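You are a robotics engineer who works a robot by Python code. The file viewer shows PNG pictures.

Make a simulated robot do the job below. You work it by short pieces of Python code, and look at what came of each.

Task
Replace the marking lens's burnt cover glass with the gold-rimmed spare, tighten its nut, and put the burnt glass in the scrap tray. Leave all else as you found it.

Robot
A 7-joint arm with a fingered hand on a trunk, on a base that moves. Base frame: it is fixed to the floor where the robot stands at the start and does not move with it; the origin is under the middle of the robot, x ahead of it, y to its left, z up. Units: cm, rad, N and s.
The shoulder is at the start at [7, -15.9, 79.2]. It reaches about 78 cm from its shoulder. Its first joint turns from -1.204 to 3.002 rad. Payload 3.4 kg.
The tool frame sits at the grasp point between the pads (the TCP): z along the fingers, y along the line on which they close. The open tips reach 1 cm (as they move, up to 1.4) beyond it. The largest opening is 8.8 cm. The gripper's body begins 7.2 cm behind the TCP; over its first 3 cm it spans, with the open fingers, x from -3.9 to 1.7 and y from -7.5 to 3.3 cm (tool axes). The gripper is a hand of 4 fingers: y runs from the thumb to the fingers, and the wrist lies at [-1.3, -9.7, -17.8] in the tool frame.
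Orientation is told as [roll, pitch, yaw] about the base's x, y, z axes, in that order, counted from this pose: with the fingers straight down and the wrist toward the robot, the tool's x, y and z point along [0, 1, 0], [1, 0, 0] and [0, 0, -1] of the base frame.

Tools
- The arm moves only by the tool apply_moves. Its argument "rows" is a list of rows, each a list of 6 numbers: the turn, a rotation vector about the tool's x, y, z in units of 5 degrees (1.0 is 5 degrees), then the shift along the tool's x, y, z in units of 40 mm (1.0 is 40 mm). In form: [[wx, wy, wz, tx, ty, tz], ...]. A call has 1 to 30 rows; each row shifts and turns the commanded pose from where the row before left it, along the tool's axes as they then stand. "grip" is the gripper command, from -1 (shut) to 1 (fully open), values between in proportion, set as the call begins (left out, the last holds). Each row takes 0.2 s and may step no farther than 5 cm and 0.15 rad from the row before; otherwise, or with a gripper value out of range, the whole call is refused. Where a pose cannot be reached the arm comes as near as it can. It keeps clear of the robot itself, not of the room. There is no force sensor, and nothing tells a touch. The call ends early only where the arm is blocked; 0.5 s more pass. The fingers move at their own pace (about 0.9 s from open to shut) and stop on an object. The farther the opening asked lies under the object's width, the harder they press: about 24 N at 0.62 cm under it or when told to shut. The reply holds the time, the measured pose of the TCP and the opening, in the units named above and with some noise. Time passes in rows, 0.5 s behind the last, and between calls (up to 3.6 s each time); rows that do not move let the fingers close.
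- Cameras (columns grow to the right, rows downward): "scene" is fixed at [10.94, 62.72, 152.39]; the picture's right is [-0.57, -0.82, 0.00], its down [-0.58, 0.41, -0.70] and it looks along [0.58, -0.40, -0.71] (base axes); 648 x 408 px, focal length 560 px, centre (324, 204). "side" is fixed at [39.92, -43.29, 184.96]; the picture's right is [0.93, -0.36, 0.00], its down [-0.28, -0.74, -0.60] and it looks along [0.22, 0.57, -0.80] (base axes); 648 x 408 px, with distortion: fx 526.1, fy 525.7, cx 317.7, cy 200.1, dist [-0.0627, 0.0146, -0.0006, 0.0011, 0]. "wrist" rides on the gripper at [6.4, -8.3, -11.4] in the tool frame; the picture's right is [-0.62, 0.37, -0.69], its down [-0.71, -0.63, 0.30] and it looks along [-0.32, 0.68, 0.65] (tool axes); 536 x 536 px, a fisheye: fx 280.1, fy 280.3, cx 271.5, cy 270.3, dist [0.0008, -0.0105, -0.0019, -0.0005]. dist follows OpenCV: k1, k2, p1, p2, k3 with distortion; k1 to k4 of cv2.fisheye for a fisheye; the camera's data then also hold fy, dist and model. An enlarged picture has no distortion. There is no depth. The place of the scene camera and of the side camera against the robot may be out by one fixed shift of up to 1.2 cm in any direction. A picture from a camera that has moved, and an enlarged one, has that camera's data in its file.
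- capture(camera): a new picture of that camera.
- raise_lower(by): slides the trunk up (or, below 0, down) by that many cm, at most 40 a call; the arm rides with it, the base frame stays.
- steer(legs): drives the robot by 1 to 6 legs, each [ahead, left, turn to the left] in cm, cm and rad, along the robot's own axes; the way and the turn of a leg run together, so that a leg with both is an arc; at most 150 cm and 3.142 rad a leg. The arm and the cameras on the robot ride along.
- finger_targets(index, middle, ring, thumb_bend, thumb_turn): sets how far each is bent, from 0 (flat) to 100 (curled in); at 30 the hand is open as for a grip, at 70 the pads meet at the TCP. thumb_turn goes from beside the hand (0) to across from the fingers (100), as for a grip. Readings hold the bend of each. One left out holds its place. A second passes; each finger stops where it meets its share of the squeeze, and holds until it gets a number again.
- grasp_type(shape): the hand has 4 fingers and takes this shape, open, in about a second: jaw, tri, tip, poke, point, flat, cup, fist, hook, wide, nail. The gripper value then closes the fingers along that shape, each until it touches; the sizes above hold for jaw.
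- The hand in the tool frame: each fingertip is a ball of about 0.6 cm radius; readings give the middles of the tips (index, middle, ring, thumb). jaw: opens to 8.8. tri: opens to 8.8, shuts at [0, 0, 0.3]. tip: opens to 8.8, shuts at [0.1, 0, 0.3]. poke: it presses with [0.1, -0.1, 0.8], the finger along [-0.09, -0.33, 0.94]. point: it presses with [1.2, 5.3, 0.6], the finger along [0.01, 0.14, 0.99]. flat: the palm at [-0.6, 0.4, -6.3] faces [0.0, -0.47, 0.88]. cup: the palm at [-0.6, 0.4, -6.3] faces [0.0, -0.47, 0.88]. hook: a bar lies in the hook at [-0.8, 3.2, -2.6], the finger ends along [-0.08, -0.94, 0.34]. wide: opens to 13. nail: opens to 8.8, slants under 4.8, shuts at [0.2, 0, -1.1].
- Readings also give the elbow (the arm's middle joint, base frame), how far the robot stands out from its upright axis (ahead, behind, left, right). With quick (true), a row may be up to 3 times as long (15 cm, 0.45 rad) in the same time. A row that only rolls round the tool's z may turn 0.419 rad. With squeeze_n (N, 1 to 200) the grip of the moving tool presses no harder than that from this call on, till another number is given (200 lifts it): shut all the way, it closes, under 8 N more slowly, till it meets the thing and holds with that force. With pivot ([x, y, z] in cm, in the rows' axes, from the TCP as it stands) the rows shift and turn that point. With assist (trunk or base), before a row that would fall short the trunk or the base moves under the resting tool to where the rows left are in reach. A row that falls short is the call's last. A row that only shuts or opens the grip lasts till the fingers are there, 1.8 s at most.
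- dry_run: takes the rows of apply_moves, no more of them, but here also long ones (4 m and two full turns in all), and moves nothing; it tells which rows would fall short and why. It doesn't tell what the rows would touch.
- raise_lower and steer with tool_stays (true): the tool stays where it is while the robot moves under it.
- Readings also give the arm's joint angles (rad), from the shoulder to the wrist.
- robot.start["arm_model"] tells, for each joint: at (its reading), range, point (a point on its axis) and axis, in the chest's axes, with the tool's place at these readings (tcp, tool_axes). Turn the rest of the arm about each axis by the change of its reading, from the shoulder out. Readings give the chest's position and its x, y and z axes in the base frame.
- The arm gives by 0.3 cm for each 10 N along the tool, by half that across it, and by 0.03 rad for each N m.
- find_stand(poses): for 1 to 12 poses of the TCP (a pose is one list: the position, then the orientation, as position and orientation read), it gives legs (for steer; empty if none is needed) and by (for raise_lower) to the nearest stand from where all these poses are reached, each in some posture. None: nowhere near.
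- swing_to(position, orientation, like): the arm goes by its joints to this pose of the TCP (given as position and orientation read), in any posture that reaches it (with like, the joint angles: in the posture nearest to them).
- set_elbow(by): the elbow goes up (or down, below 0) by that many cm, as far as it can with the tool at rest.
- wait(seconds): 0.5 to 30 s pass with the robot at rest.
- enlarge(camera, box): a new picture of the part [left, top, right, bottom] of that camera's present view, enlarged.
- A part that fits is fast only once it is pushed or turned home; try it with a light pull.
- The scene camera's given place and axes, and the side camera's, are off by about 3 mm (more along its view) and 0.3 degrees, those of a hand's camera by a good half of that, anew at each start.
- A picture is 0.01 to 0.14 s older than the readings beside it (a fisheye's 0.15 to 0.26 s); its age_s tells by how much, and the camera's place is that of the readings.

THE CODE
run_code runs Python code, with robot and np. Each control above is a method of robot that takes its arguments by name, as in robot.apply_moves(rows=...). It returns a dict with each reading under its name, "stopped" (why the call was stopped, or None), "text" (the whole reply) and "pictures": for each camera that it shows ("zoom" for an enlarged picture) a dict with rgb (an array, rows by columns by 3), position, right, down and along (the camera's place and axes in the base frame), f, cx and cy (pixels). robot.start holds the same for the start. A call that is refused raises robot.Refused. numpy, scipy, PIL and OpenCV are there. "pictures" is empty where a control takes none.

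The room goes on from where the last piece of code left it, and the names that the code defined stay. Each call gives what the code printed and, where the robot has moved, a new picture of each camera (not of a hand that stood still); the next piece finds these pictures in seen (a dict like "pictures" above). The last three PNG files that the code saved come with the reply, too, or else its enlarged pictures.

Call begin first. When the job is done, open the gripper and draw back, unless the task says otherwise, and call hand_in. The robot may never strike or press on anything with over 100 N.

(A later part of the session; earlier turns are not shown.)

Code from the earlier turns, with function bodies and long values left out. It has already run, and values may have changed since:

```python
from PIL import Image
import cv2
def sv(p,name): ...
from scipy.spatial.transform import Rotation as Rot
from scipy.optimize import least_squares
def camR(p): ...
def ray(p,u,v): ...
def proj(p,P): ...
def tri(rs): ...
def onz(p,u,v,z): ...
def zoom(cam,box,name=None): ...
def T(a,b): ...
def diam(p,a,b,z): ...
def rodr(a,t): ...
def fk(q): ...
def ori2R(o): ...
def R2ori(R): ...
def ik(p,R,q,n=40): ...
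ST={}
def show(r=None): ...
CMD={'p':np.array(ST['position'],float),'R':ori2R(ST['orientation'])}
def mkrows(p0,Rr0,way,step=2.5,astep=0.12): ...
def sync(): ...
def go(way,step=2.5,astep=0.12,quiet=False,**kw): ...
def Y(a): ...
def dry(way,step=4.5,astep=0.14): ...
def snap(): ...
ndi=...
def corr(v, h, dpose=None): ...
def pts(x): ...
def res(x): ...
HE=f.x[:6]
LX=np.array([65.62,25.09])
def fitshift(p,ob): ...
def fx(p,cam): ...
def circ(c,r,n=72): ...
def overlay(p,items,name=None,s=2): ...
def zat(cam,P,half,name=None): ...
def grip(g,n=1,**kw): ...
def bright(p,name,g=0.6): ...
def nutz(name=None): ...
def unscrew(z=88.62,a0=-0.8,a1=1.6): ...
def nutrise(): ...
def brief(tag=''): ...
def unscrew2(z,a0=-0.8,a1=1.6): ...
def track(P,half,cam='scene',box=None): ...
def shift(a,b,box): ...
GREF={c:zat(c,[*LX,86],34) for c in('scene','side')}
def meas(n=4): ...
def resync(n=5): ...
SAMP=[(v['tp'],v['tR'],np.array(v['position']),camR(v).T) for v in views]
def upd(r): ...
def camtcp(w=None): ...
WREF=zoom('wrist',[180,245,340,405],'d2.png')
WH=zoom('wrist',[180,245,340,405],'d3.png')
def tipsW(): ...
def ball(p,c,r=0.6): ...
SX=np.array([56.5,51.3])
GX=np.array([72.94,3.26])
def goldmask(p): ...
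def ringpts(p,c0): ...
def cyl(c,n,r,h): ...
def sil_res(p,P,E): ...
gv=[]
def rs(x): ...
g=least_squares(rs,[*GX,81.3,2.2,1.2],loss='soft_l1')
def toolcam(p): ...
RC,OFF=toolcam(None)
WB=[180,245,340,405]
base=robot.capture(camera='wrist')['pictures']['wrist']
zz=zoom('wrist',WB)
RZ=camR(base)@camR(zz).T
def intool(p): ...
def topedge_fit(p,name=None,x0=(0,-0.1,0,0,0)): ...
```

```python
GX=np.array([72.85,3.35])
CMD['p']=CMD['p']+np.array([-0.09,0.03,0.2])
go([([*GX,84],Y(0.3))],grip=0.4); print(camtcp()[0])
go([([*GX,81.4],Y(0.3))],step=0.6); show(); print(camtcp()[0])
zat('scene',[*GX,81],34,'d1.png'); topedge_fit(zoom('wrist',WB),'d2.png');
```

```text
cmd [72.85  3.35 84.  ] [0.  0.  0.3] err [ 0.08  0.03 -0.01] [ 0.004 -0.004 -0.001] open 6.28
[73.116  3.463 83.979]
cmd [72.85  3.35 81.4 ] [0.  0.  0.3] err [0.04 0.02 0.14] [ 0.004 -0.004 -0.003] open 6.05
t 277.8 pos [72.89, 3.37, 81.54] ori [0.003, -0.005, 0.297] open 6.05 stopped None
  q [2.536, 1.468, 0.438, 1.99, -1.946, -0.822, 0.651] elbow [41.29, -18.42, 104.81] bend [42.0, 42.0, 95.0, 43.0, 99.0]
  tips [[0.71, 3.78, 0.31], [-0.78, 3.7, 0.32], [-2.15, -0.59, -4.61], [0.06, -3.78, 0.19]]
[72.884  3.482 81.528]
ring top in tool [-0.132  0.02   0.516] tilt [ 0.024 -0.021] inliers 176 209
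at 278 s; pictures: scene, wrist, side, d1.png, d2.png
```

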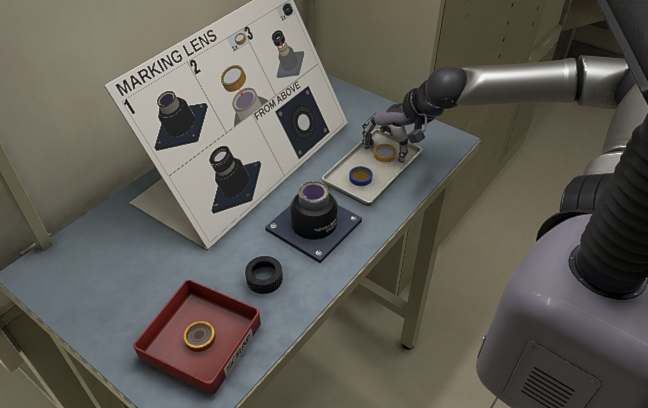

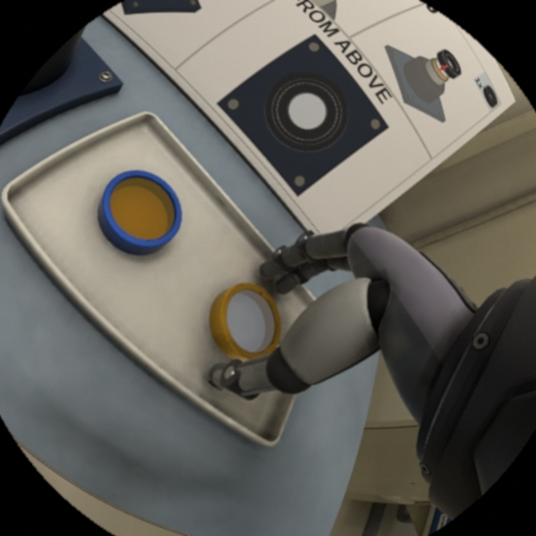

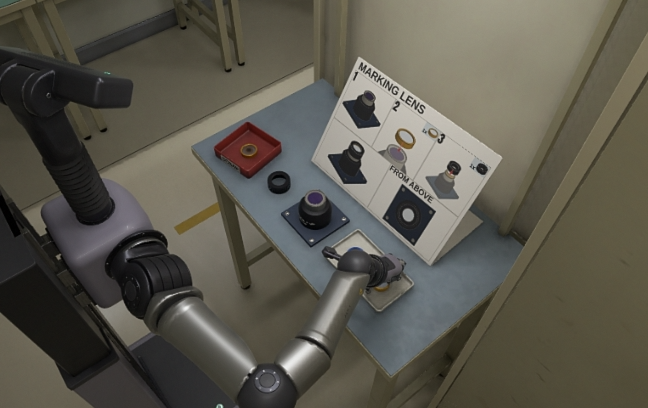

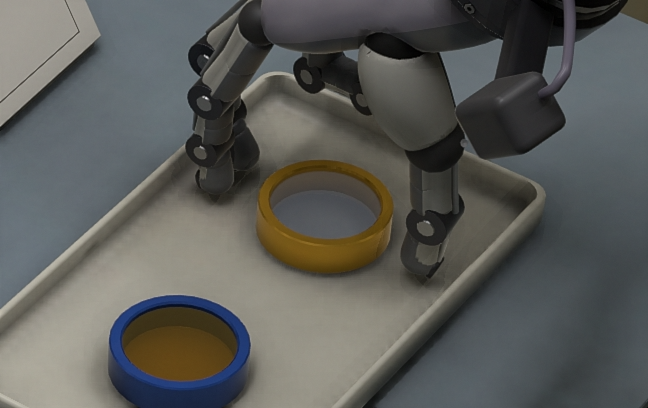

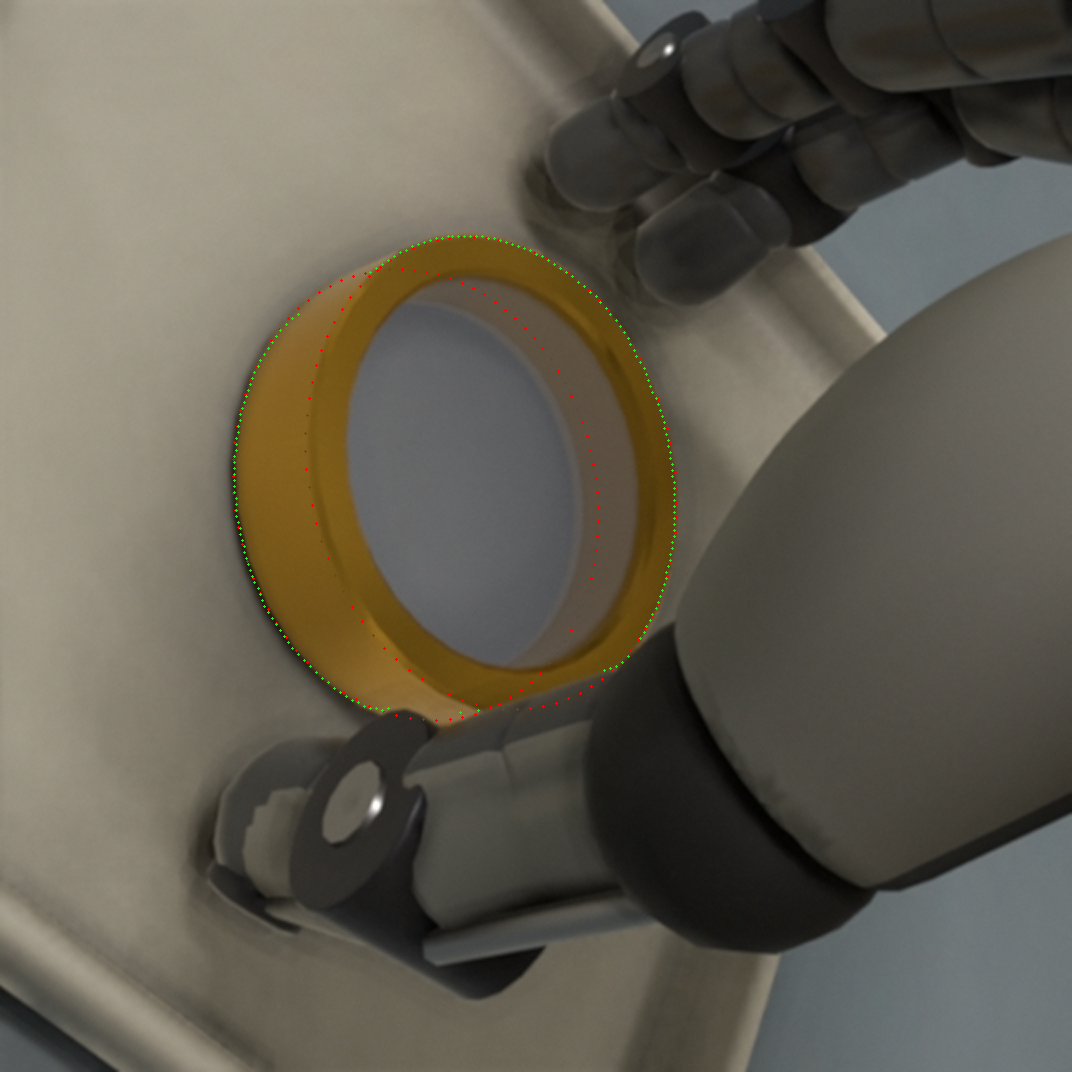

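```python
GX=GX+np.array([-0.02,-0.05])
go([([*GX,81.62],Y(0.3))]); print(camtcp()[0])
grip(-1,4,squeeze_n=8); upd(robot.wait(seconds=1.0)); show()
zat('scene',[*GX,81],34,'d1.png'); topedge_fit(zoom('wrist',WB),'d2.png');
```

```text
cmd [72.83  3.3  81.62] [0.  0.  0.3] err [-0.08  0.06 -0.01] [ 0.004 -0.004 -0.001] open 6.05
[72.955  3.449 81.658]
t 280.4 pos [72.75, 3.37, 81.63] ori [0.003, -0.005, 0.297] open 3.75 stopped None
  q [2.541, 1.473, 0.44, 1.993, -1.943, -0.829, 0.648] elbow [41.29, -18.7, 104.59] bend [53.0, 53.0, 99.0, 53.0, 100.0]
  tips [[0.79, 2.41, 0.25], [-0.86, 2.52, 0.26], [-2.16, -0.57, -5.22], [0.03, -2.59, 0.29]]
t 281.4 pos [72.75, 3.36, 81.62] ori [0.003, -0.004, 0.297] open 3.78 stopped None
  q [2.541, 1.473, 0.438, 1.993, -1.943, -0.829, 0.648] elbow [41.29, -18.7, 104.59] bend [53.0, 53.0, 100.0, 53.0, 100.0]
  tips [[0.72, 2.57, 0.27], [-0.86, 2.52, 0.26], [-2.08, -0.37, -5.49], [0.03, -2.59, 0.29]]
ring top in tool [-0.094  0.066  0.321] tilt [-0.008 -0.019] inliers 141 156
at 281 s; pictures: scene, wrist, side, d1.png, d2.png
```

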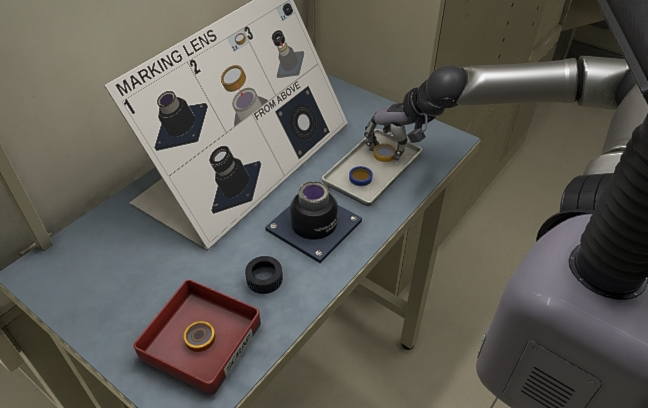

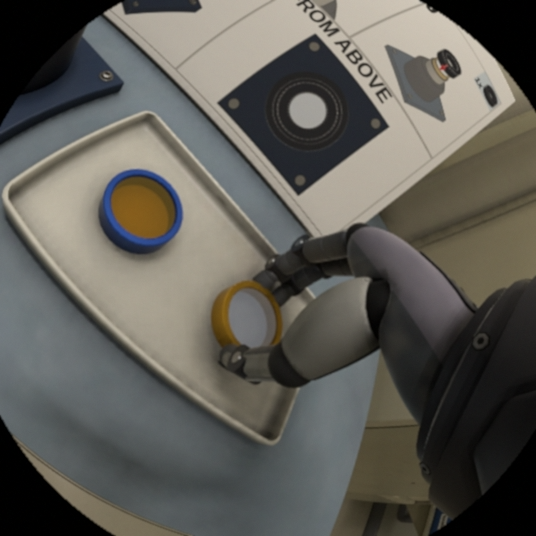

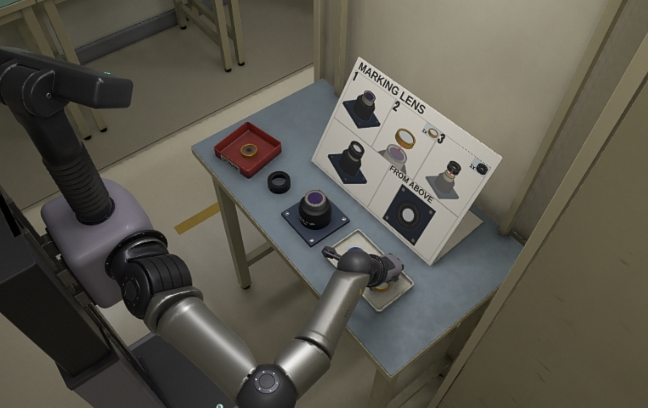

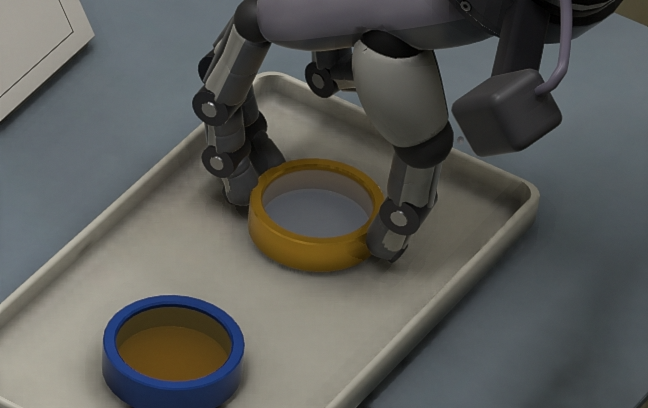

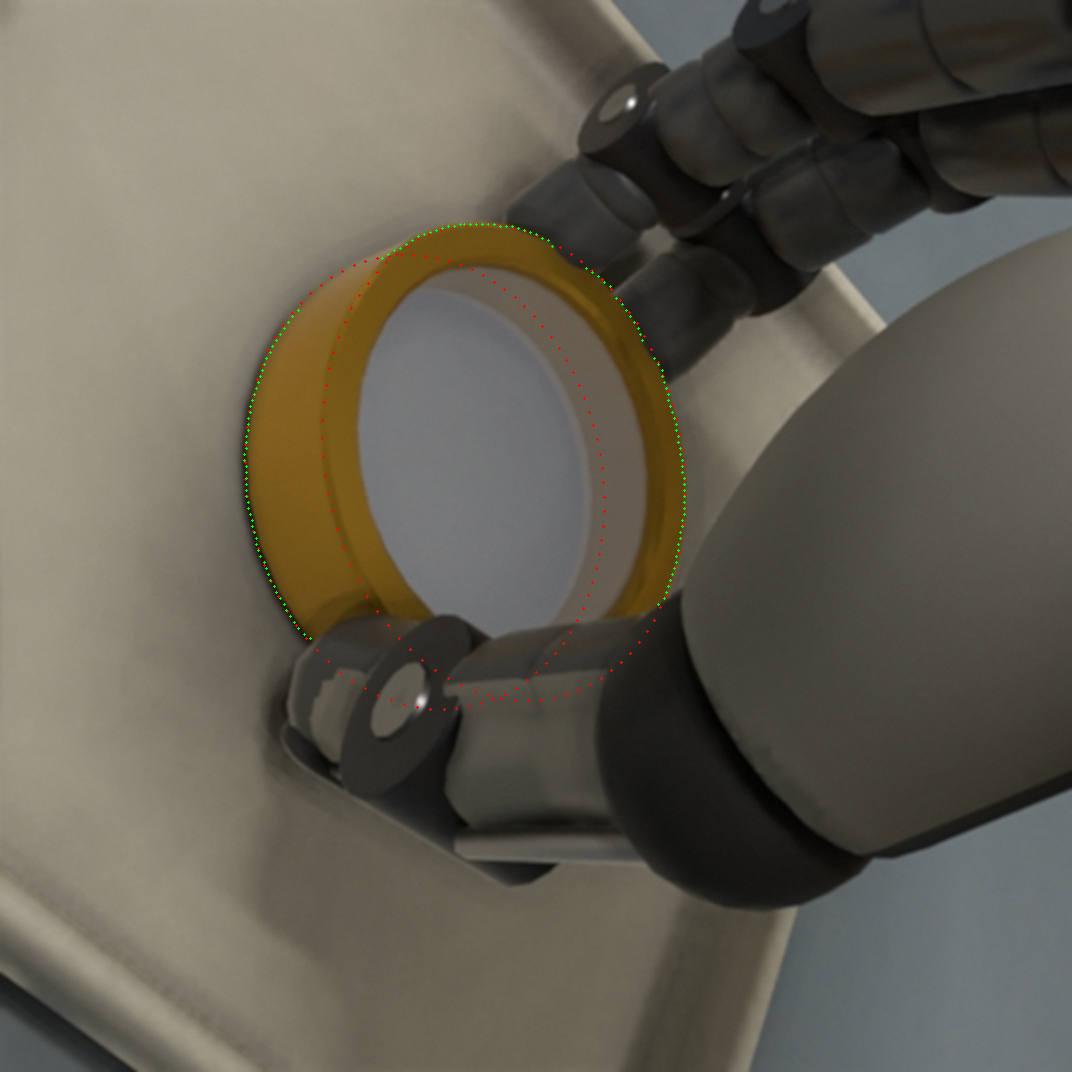

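```python
go([([*GX,82.6],Y(0.3))],step=0.25); upd(robot.wait(seconds=1.0)); show()
topedge_fit(zoom('wrist',WB),None,(0,0,0.3,0,0)); zat('scene',[*GX,82],34,'d1.png')
go([([*GX,86],Y(0.3))],step=0.8); upd(robot.wait(seconds=1.0)); show()
topedge_fit(zoom('wrist',WB),'d2.png',(0,0,0.3,0,0));
```

```text
cmd [72.83  3.3  82.6 ] [0.  0.  0.3] err [ 0.04  0.03 -0.08] [ 0.004 -0.004 -0.001] open 3.78
t 283.6 pos [72.87, 3.33, 82.53] ori [0.003, -0.005, 0.297] open 3.78 stopped None
  q [2.564, 1.482, 0.45, 1.995, -1.922, -0.86, 0.627] elbow [41.39, -18.5, 104.92] bend [53.0, 53.0, 100.0, 53.0, 100.0]
  tips [[0.72, 2.57, 0.27], [-0.86, 2.52, 0.26], [-2.08, -0.37, -5.49], [0.03, -2.59, 0.29]]
ring top in tool [-0.119  0.158  0.435] tilt [ 0.    -0.019] inliers 141 156
cmd [72.83  3.3  86.  ] [0.  0.  0.3] err [ 0.14  0.06 -0.04] [-0.003  0.001 -0.004] open 3.78
t 286.2 pos [72.97, 3.37, 85.96] ori [-0.003, 0.002, 0.298] open 3.78 stopped None
  q [2.63, 1.48, 0.494, 1.993, -1.845, -0.958, 0.578] elbow [41.07, -18.82, 105.1] bend [53.0, 53.0, 100.0, 53.0, 100.0]
  tips [[0.72, 2.57, 0.27], [-0.86, 2.52, 0.26], [-2.08, -0.37, -5.49], [0.03, -2.59, 0.29]]
ring top in tool [-0.147  0.18   0.447] tilt [-0.016 -0.013] inliers 140 152
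at 286 s; pictures: scene, wrist, side, d1.png, d2.png
```

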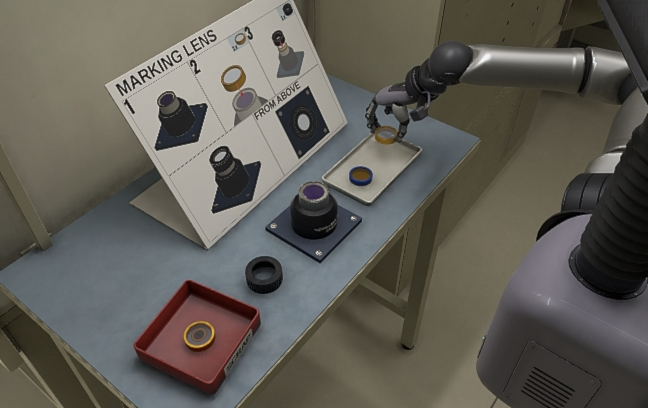

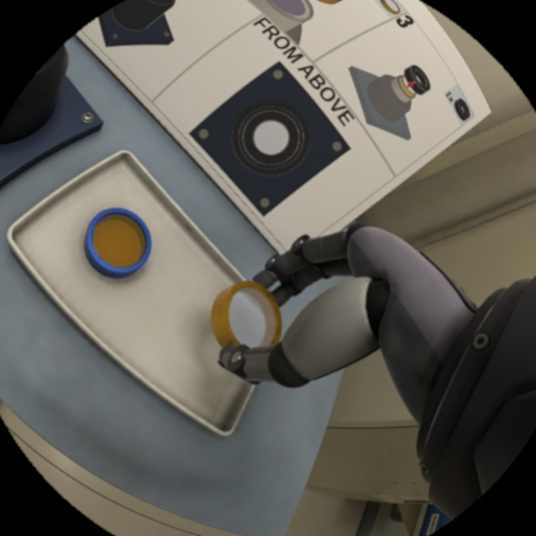

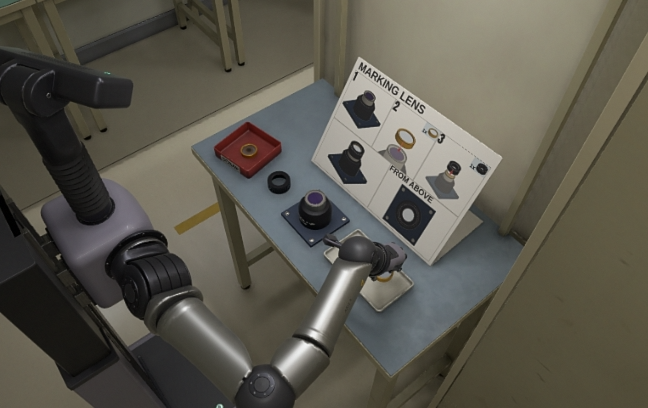

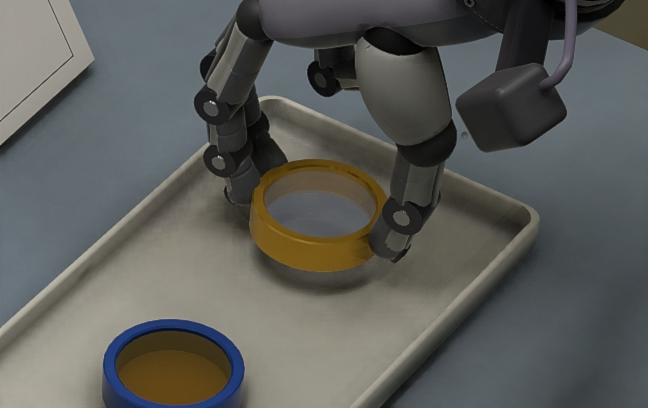

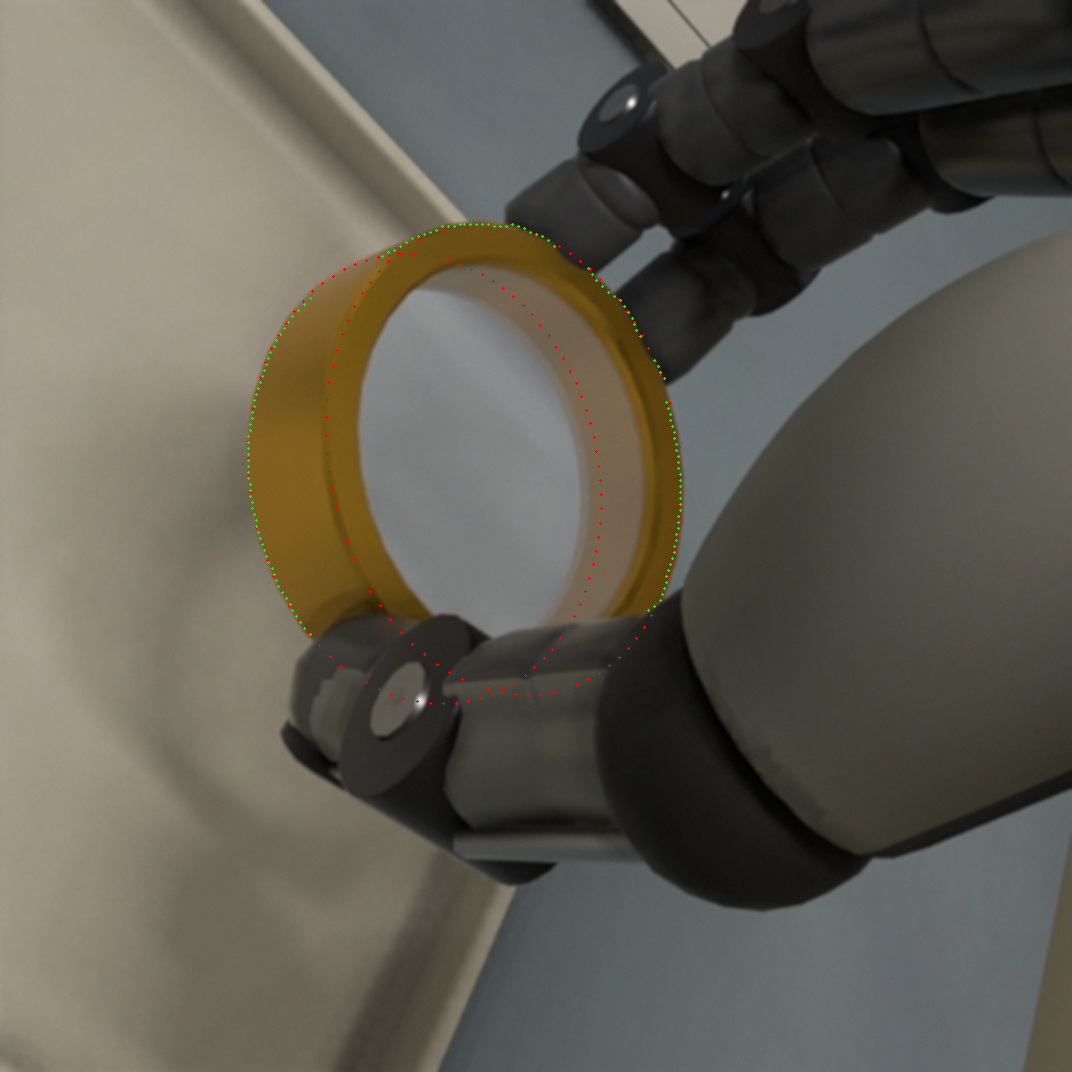

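```python
go([([*GX,95],Y(0.3))],step=1.5)
go([([*LX,95],Y(0.3))],step=1.8)
go([([*LX,90.4],Y(0.3))],step=0.8); upd(robot.wait(seconds=0.5)); show(); print(camtcp()[0])
def look(zt):
    its=[circ([*LX,zt],2.2),circ([*LX,zt-1.2],2.2),circ([*LX,87.7],2.44)]
    for i,c in enumerate(('scene','side')):
        p=zat(c,[*LX,86],34); p['rgb']=(np.asarray(p['rgb'])/255.)**0.7*255
        im=overlay(p,its,s=3); Image.fromarray(im[0:900,500:1450]).save('d%d.png'%(i+1))
look(89.8); topedge_fit(zoom('wrist',WB),'d3.png',(0,0,0.3,0,0));
```

```text
cmd [72.83  3.3  95.  ] [0.  0.  0.3] err [ 0.   -0.12 -0.05] [-0.003  0.001 -0.002] open 3.78
cmd [65.62 25.09 95.  ] [0.  0.  0.3] err [ 0.21 -0.01 -0.12] [-0.003  0.001 -0.004] open 3.7
cmd [65.62 25.09 90.4 ] [0.  0.  0.3] err [ 0.08  0.07 -0.01] [-0.003  0.001 -0.004] open 3.7
t 293.3 pos [65.7, 25.12, 90.35] ori [-0.003, 0.002, 0.296] open 3.73 stopped None
  q [2.372, 0.773, 0.857, 2.162, -1.834, -1.014, 1.422] elbow [49.78, -5.64, 117.33] bend [52.0, 53.0, 100.0, 53.0, 100.0]
  tips [[0.68, 2.52, 0.5], [-0.86, 2.52, 0.26], [-2.12, -0.32, -5.53], [0.07, -2.64, 0.25]]
[65.752 25.229 90.313]
ring top in tool [-0.093  0.154  0.404] tilt [ 0.004 -0.   ] inliers 130 145
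at 293 s; pictures: scene, wrist, side, d1.png, d2.png, d3.png
```

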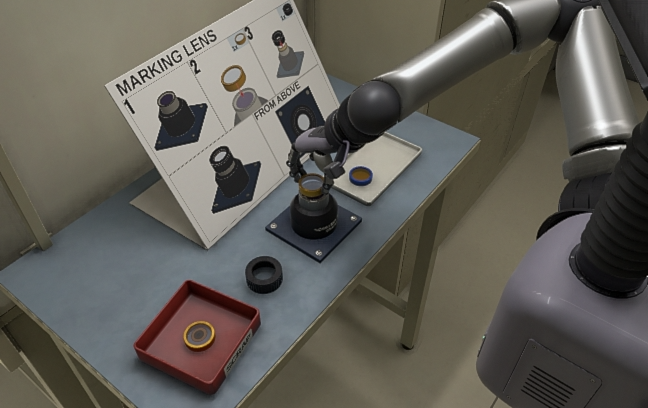

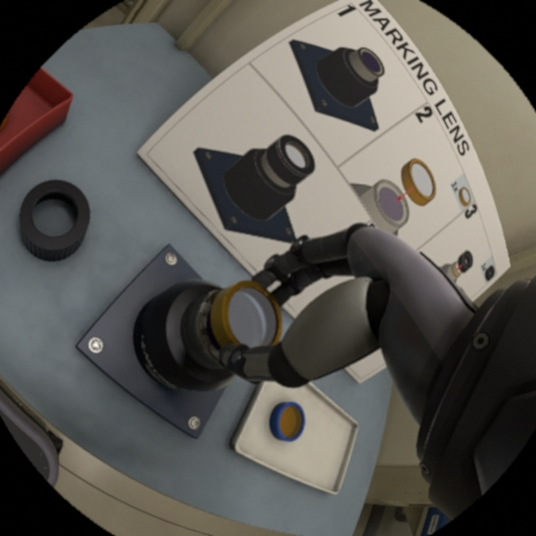

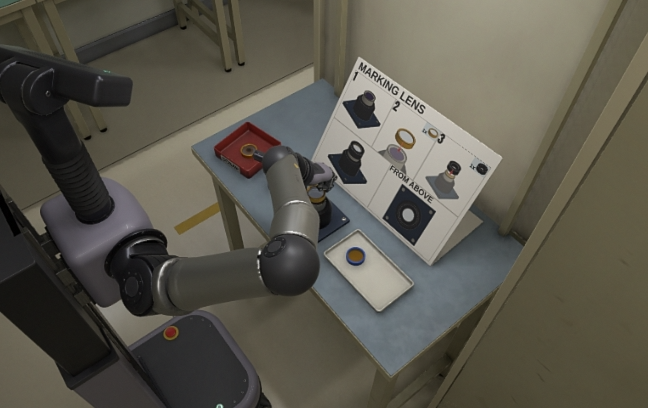

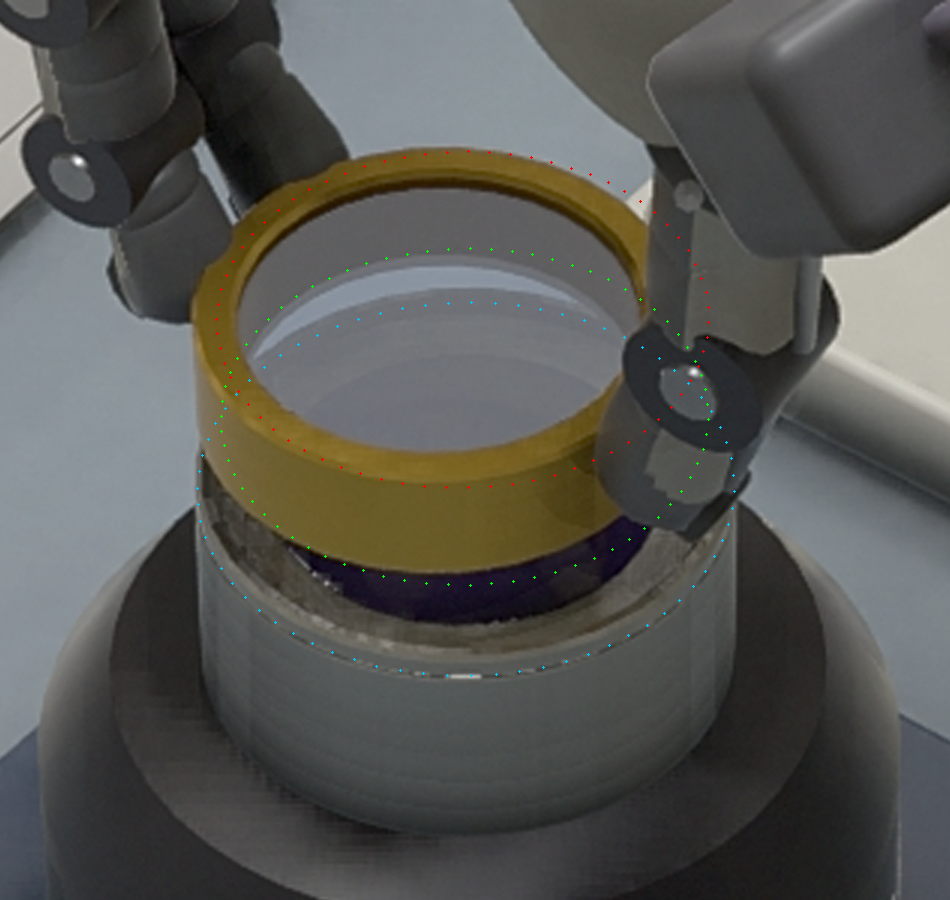

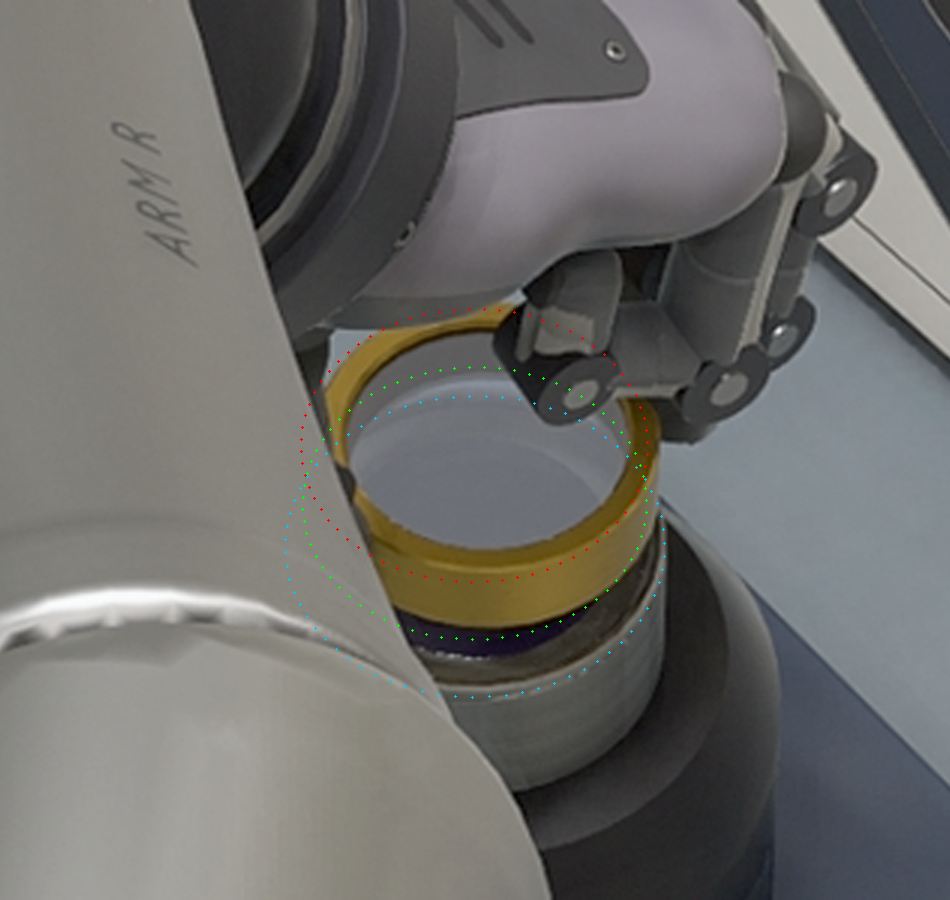

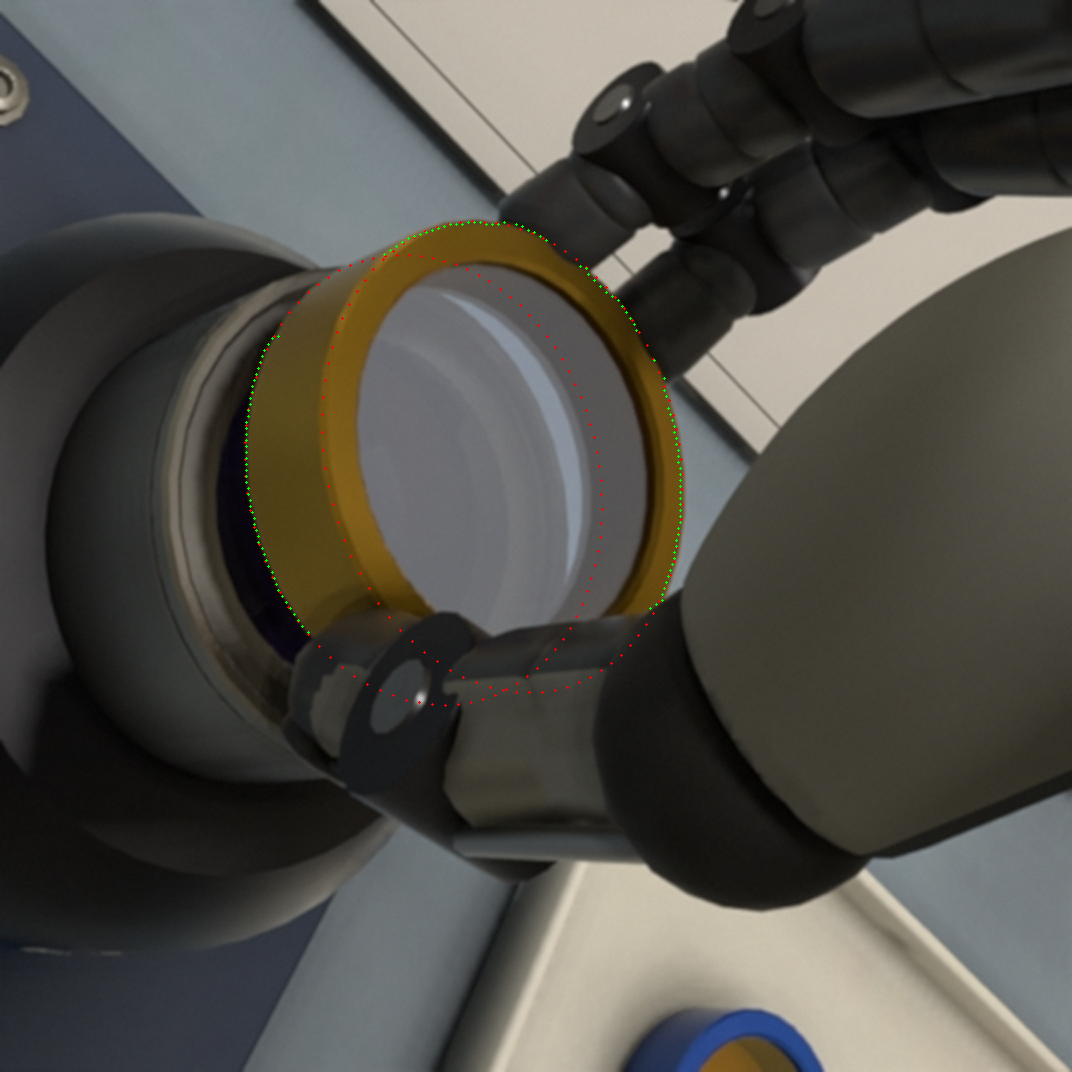

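```python
PX=LX+np.array([-0.2,-0.12])
go([([*PX,90.4],Y(0.3)),([*PX,89.95],Y(0.3))],step=0.2); upd(robot.wait(seconds=0.5))
look(89.35); topedge_fit(zoom('wrist',WB),'d3.png',(0,0,0.3,0,0));
```

```text
cmd [65.42 24.97 89.95] [0.  0.  0.3] err [ 0.31  0.05 -0.08] [-0.003  0.001 -0.002] open 3.72
ring top in tool [-0.127  0.149  0.4  ] tilt [-0.001 -0.001] inliers 137 150
at 295 s; pictures: scene, wrist, side, d1.png, d2.png, d3.png
```

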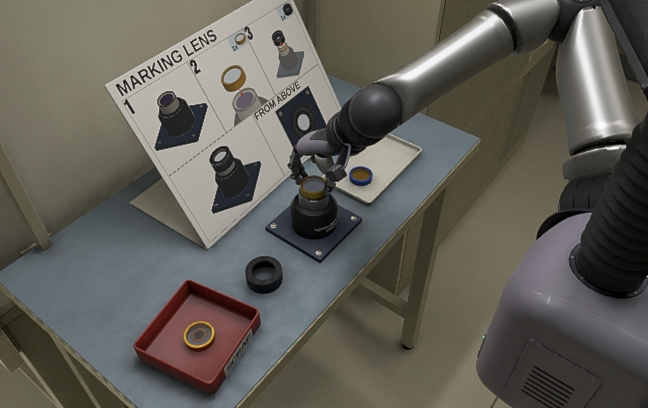

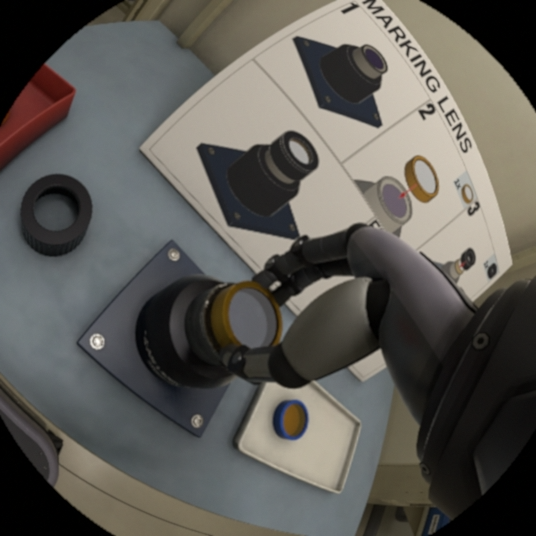

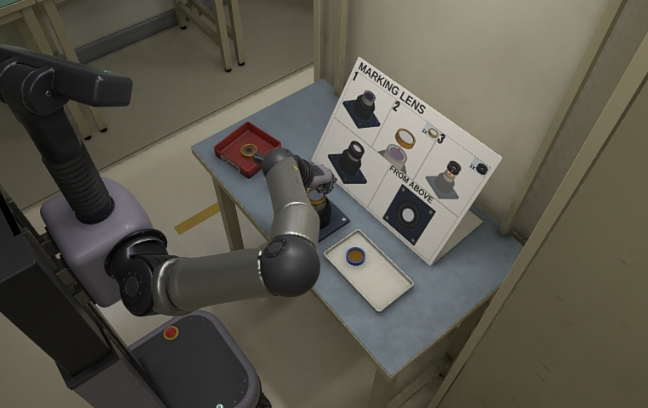

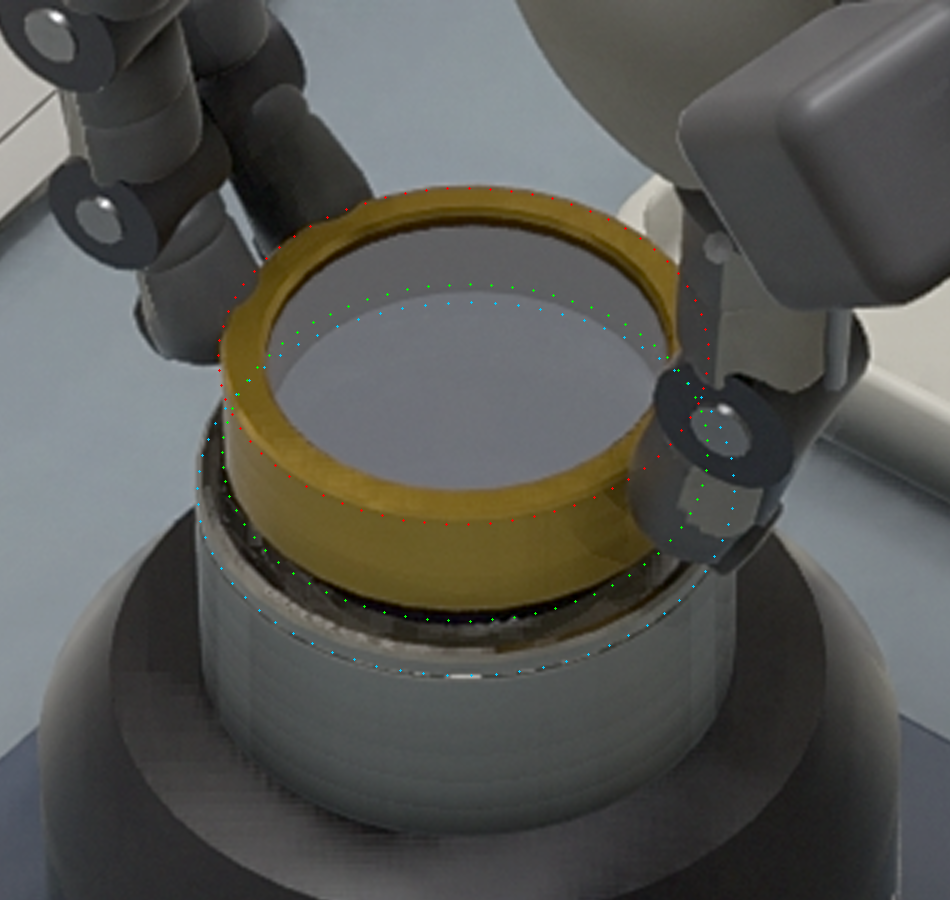

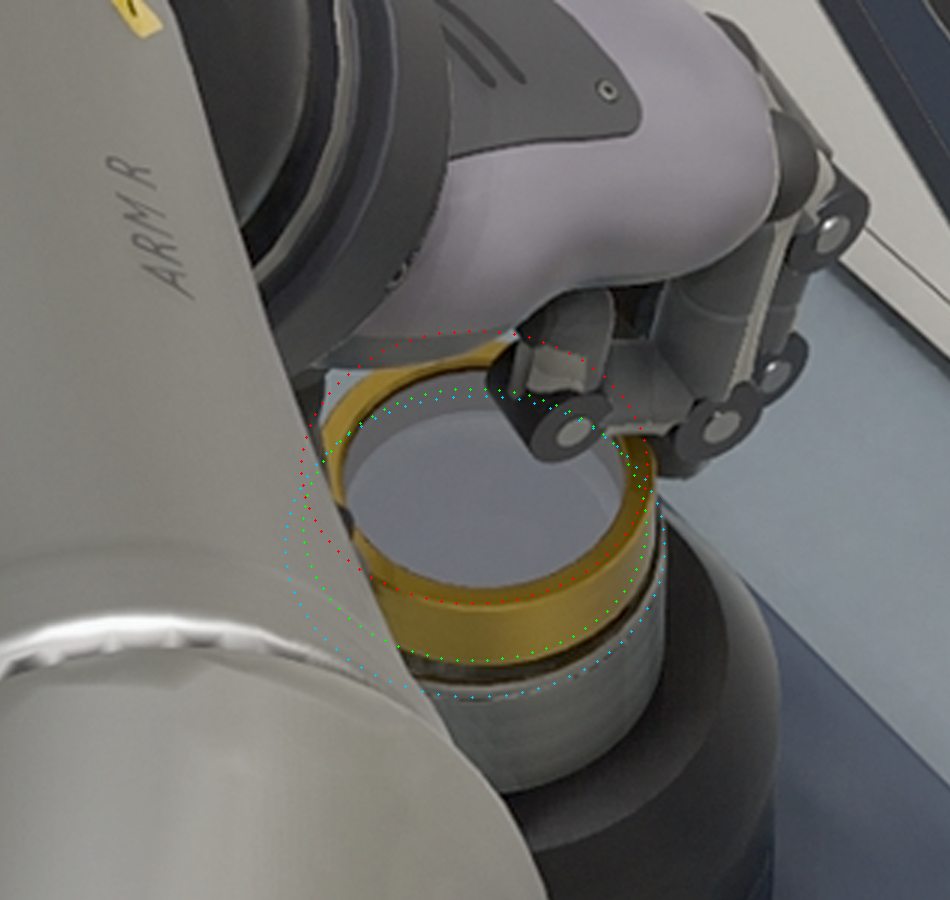

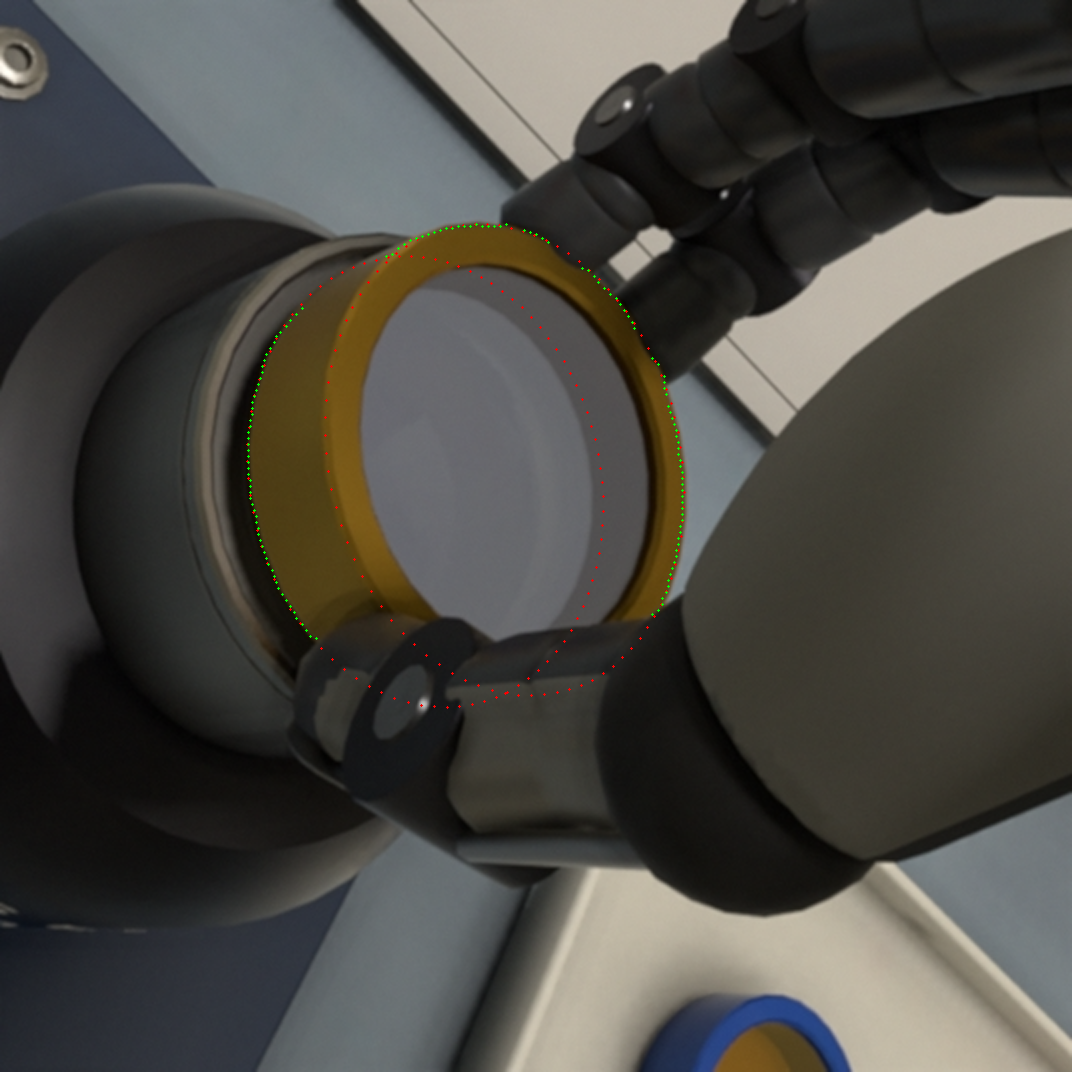

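```python
PX=PX+np.array([-0.055,0.06])
go([([*PX,89.95],Y(0.3))]); upd(robot.wait(seconds=0.5))
pa=zat('scene',[*LX,86],34); sc_=(proj(pa,[*LX,88])-proj(pa,[*LX,89]))[0,1]; prev=0
bx=(262,62,345,190)
def vsref(p):
    # far top edge and left edge of the ring against the seated burnt ring
    out=[]
    for q in (GREF['scene'],p):
        im=np.asarray(q['rgb']).astype(float); yel=im[...,0]-im[...,2]
        pr=yel[40:90,315:335].mean(1); d=np.diff(pr); k=d.argmax(); w=d[k-2:k+3].clip(0); top=40+(w*np.arange(k-2,k+3)).sum()/w.sum()
        out.append(top)
    return (out[0]-out[1])/sc_
print('above seated',vsref(pa))
for z in [89.8,89.65,89.5,89.38,89.26]:
    go([([*PX,z],Y(0.3))],quiet=True); upd(robot.wait(seconds=0.5)); pb=zat('scene',[*LX,86],34)
    d,cc=shift(pa,pb,bx); print(z,ST['position'],d/sc_,cc,'above seated',vsref(pb))
    if d[1]/sc_-prev<0.05: break
    prev=d[1]/sc_
look(88.9); topedge_fit(zoom('wrist',WB),'d3.png',(0,0,0.3,0,0));
```

```text
cmd [65.365 25.03  89.95 ] [0.  0.  0.3] err [ 0.245  0.06  -0.07 ] [-0.003  0.001 -0.004] open 3.72
above seated 0.4483156536546609
89.8 [65.52, 25.17, 89.71] [0.008 0.215] 0.98066336 above seated 0.23109841274165402
89.65 [65.59, 25.22, 89.65] [-0.05   0.339] 0.97920614 above seated 0.09288368019599551
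89.5 [65.54, 25.06, 89.46] [0.023 0.46 ] 0.9758415 above seated -0.017357088628161065
89.38 [65.46, 25.06, 89.37] [0.068 0.48 ] 0.97555107 above seated -0.03078342956371116
ring top in tool [-0.28   0.362  0.482] tilt [-0.024  0.036] inliers 142 157
at 301 s; pictures: scene, wrist, side, d1.png, d2.png, d3.png
```

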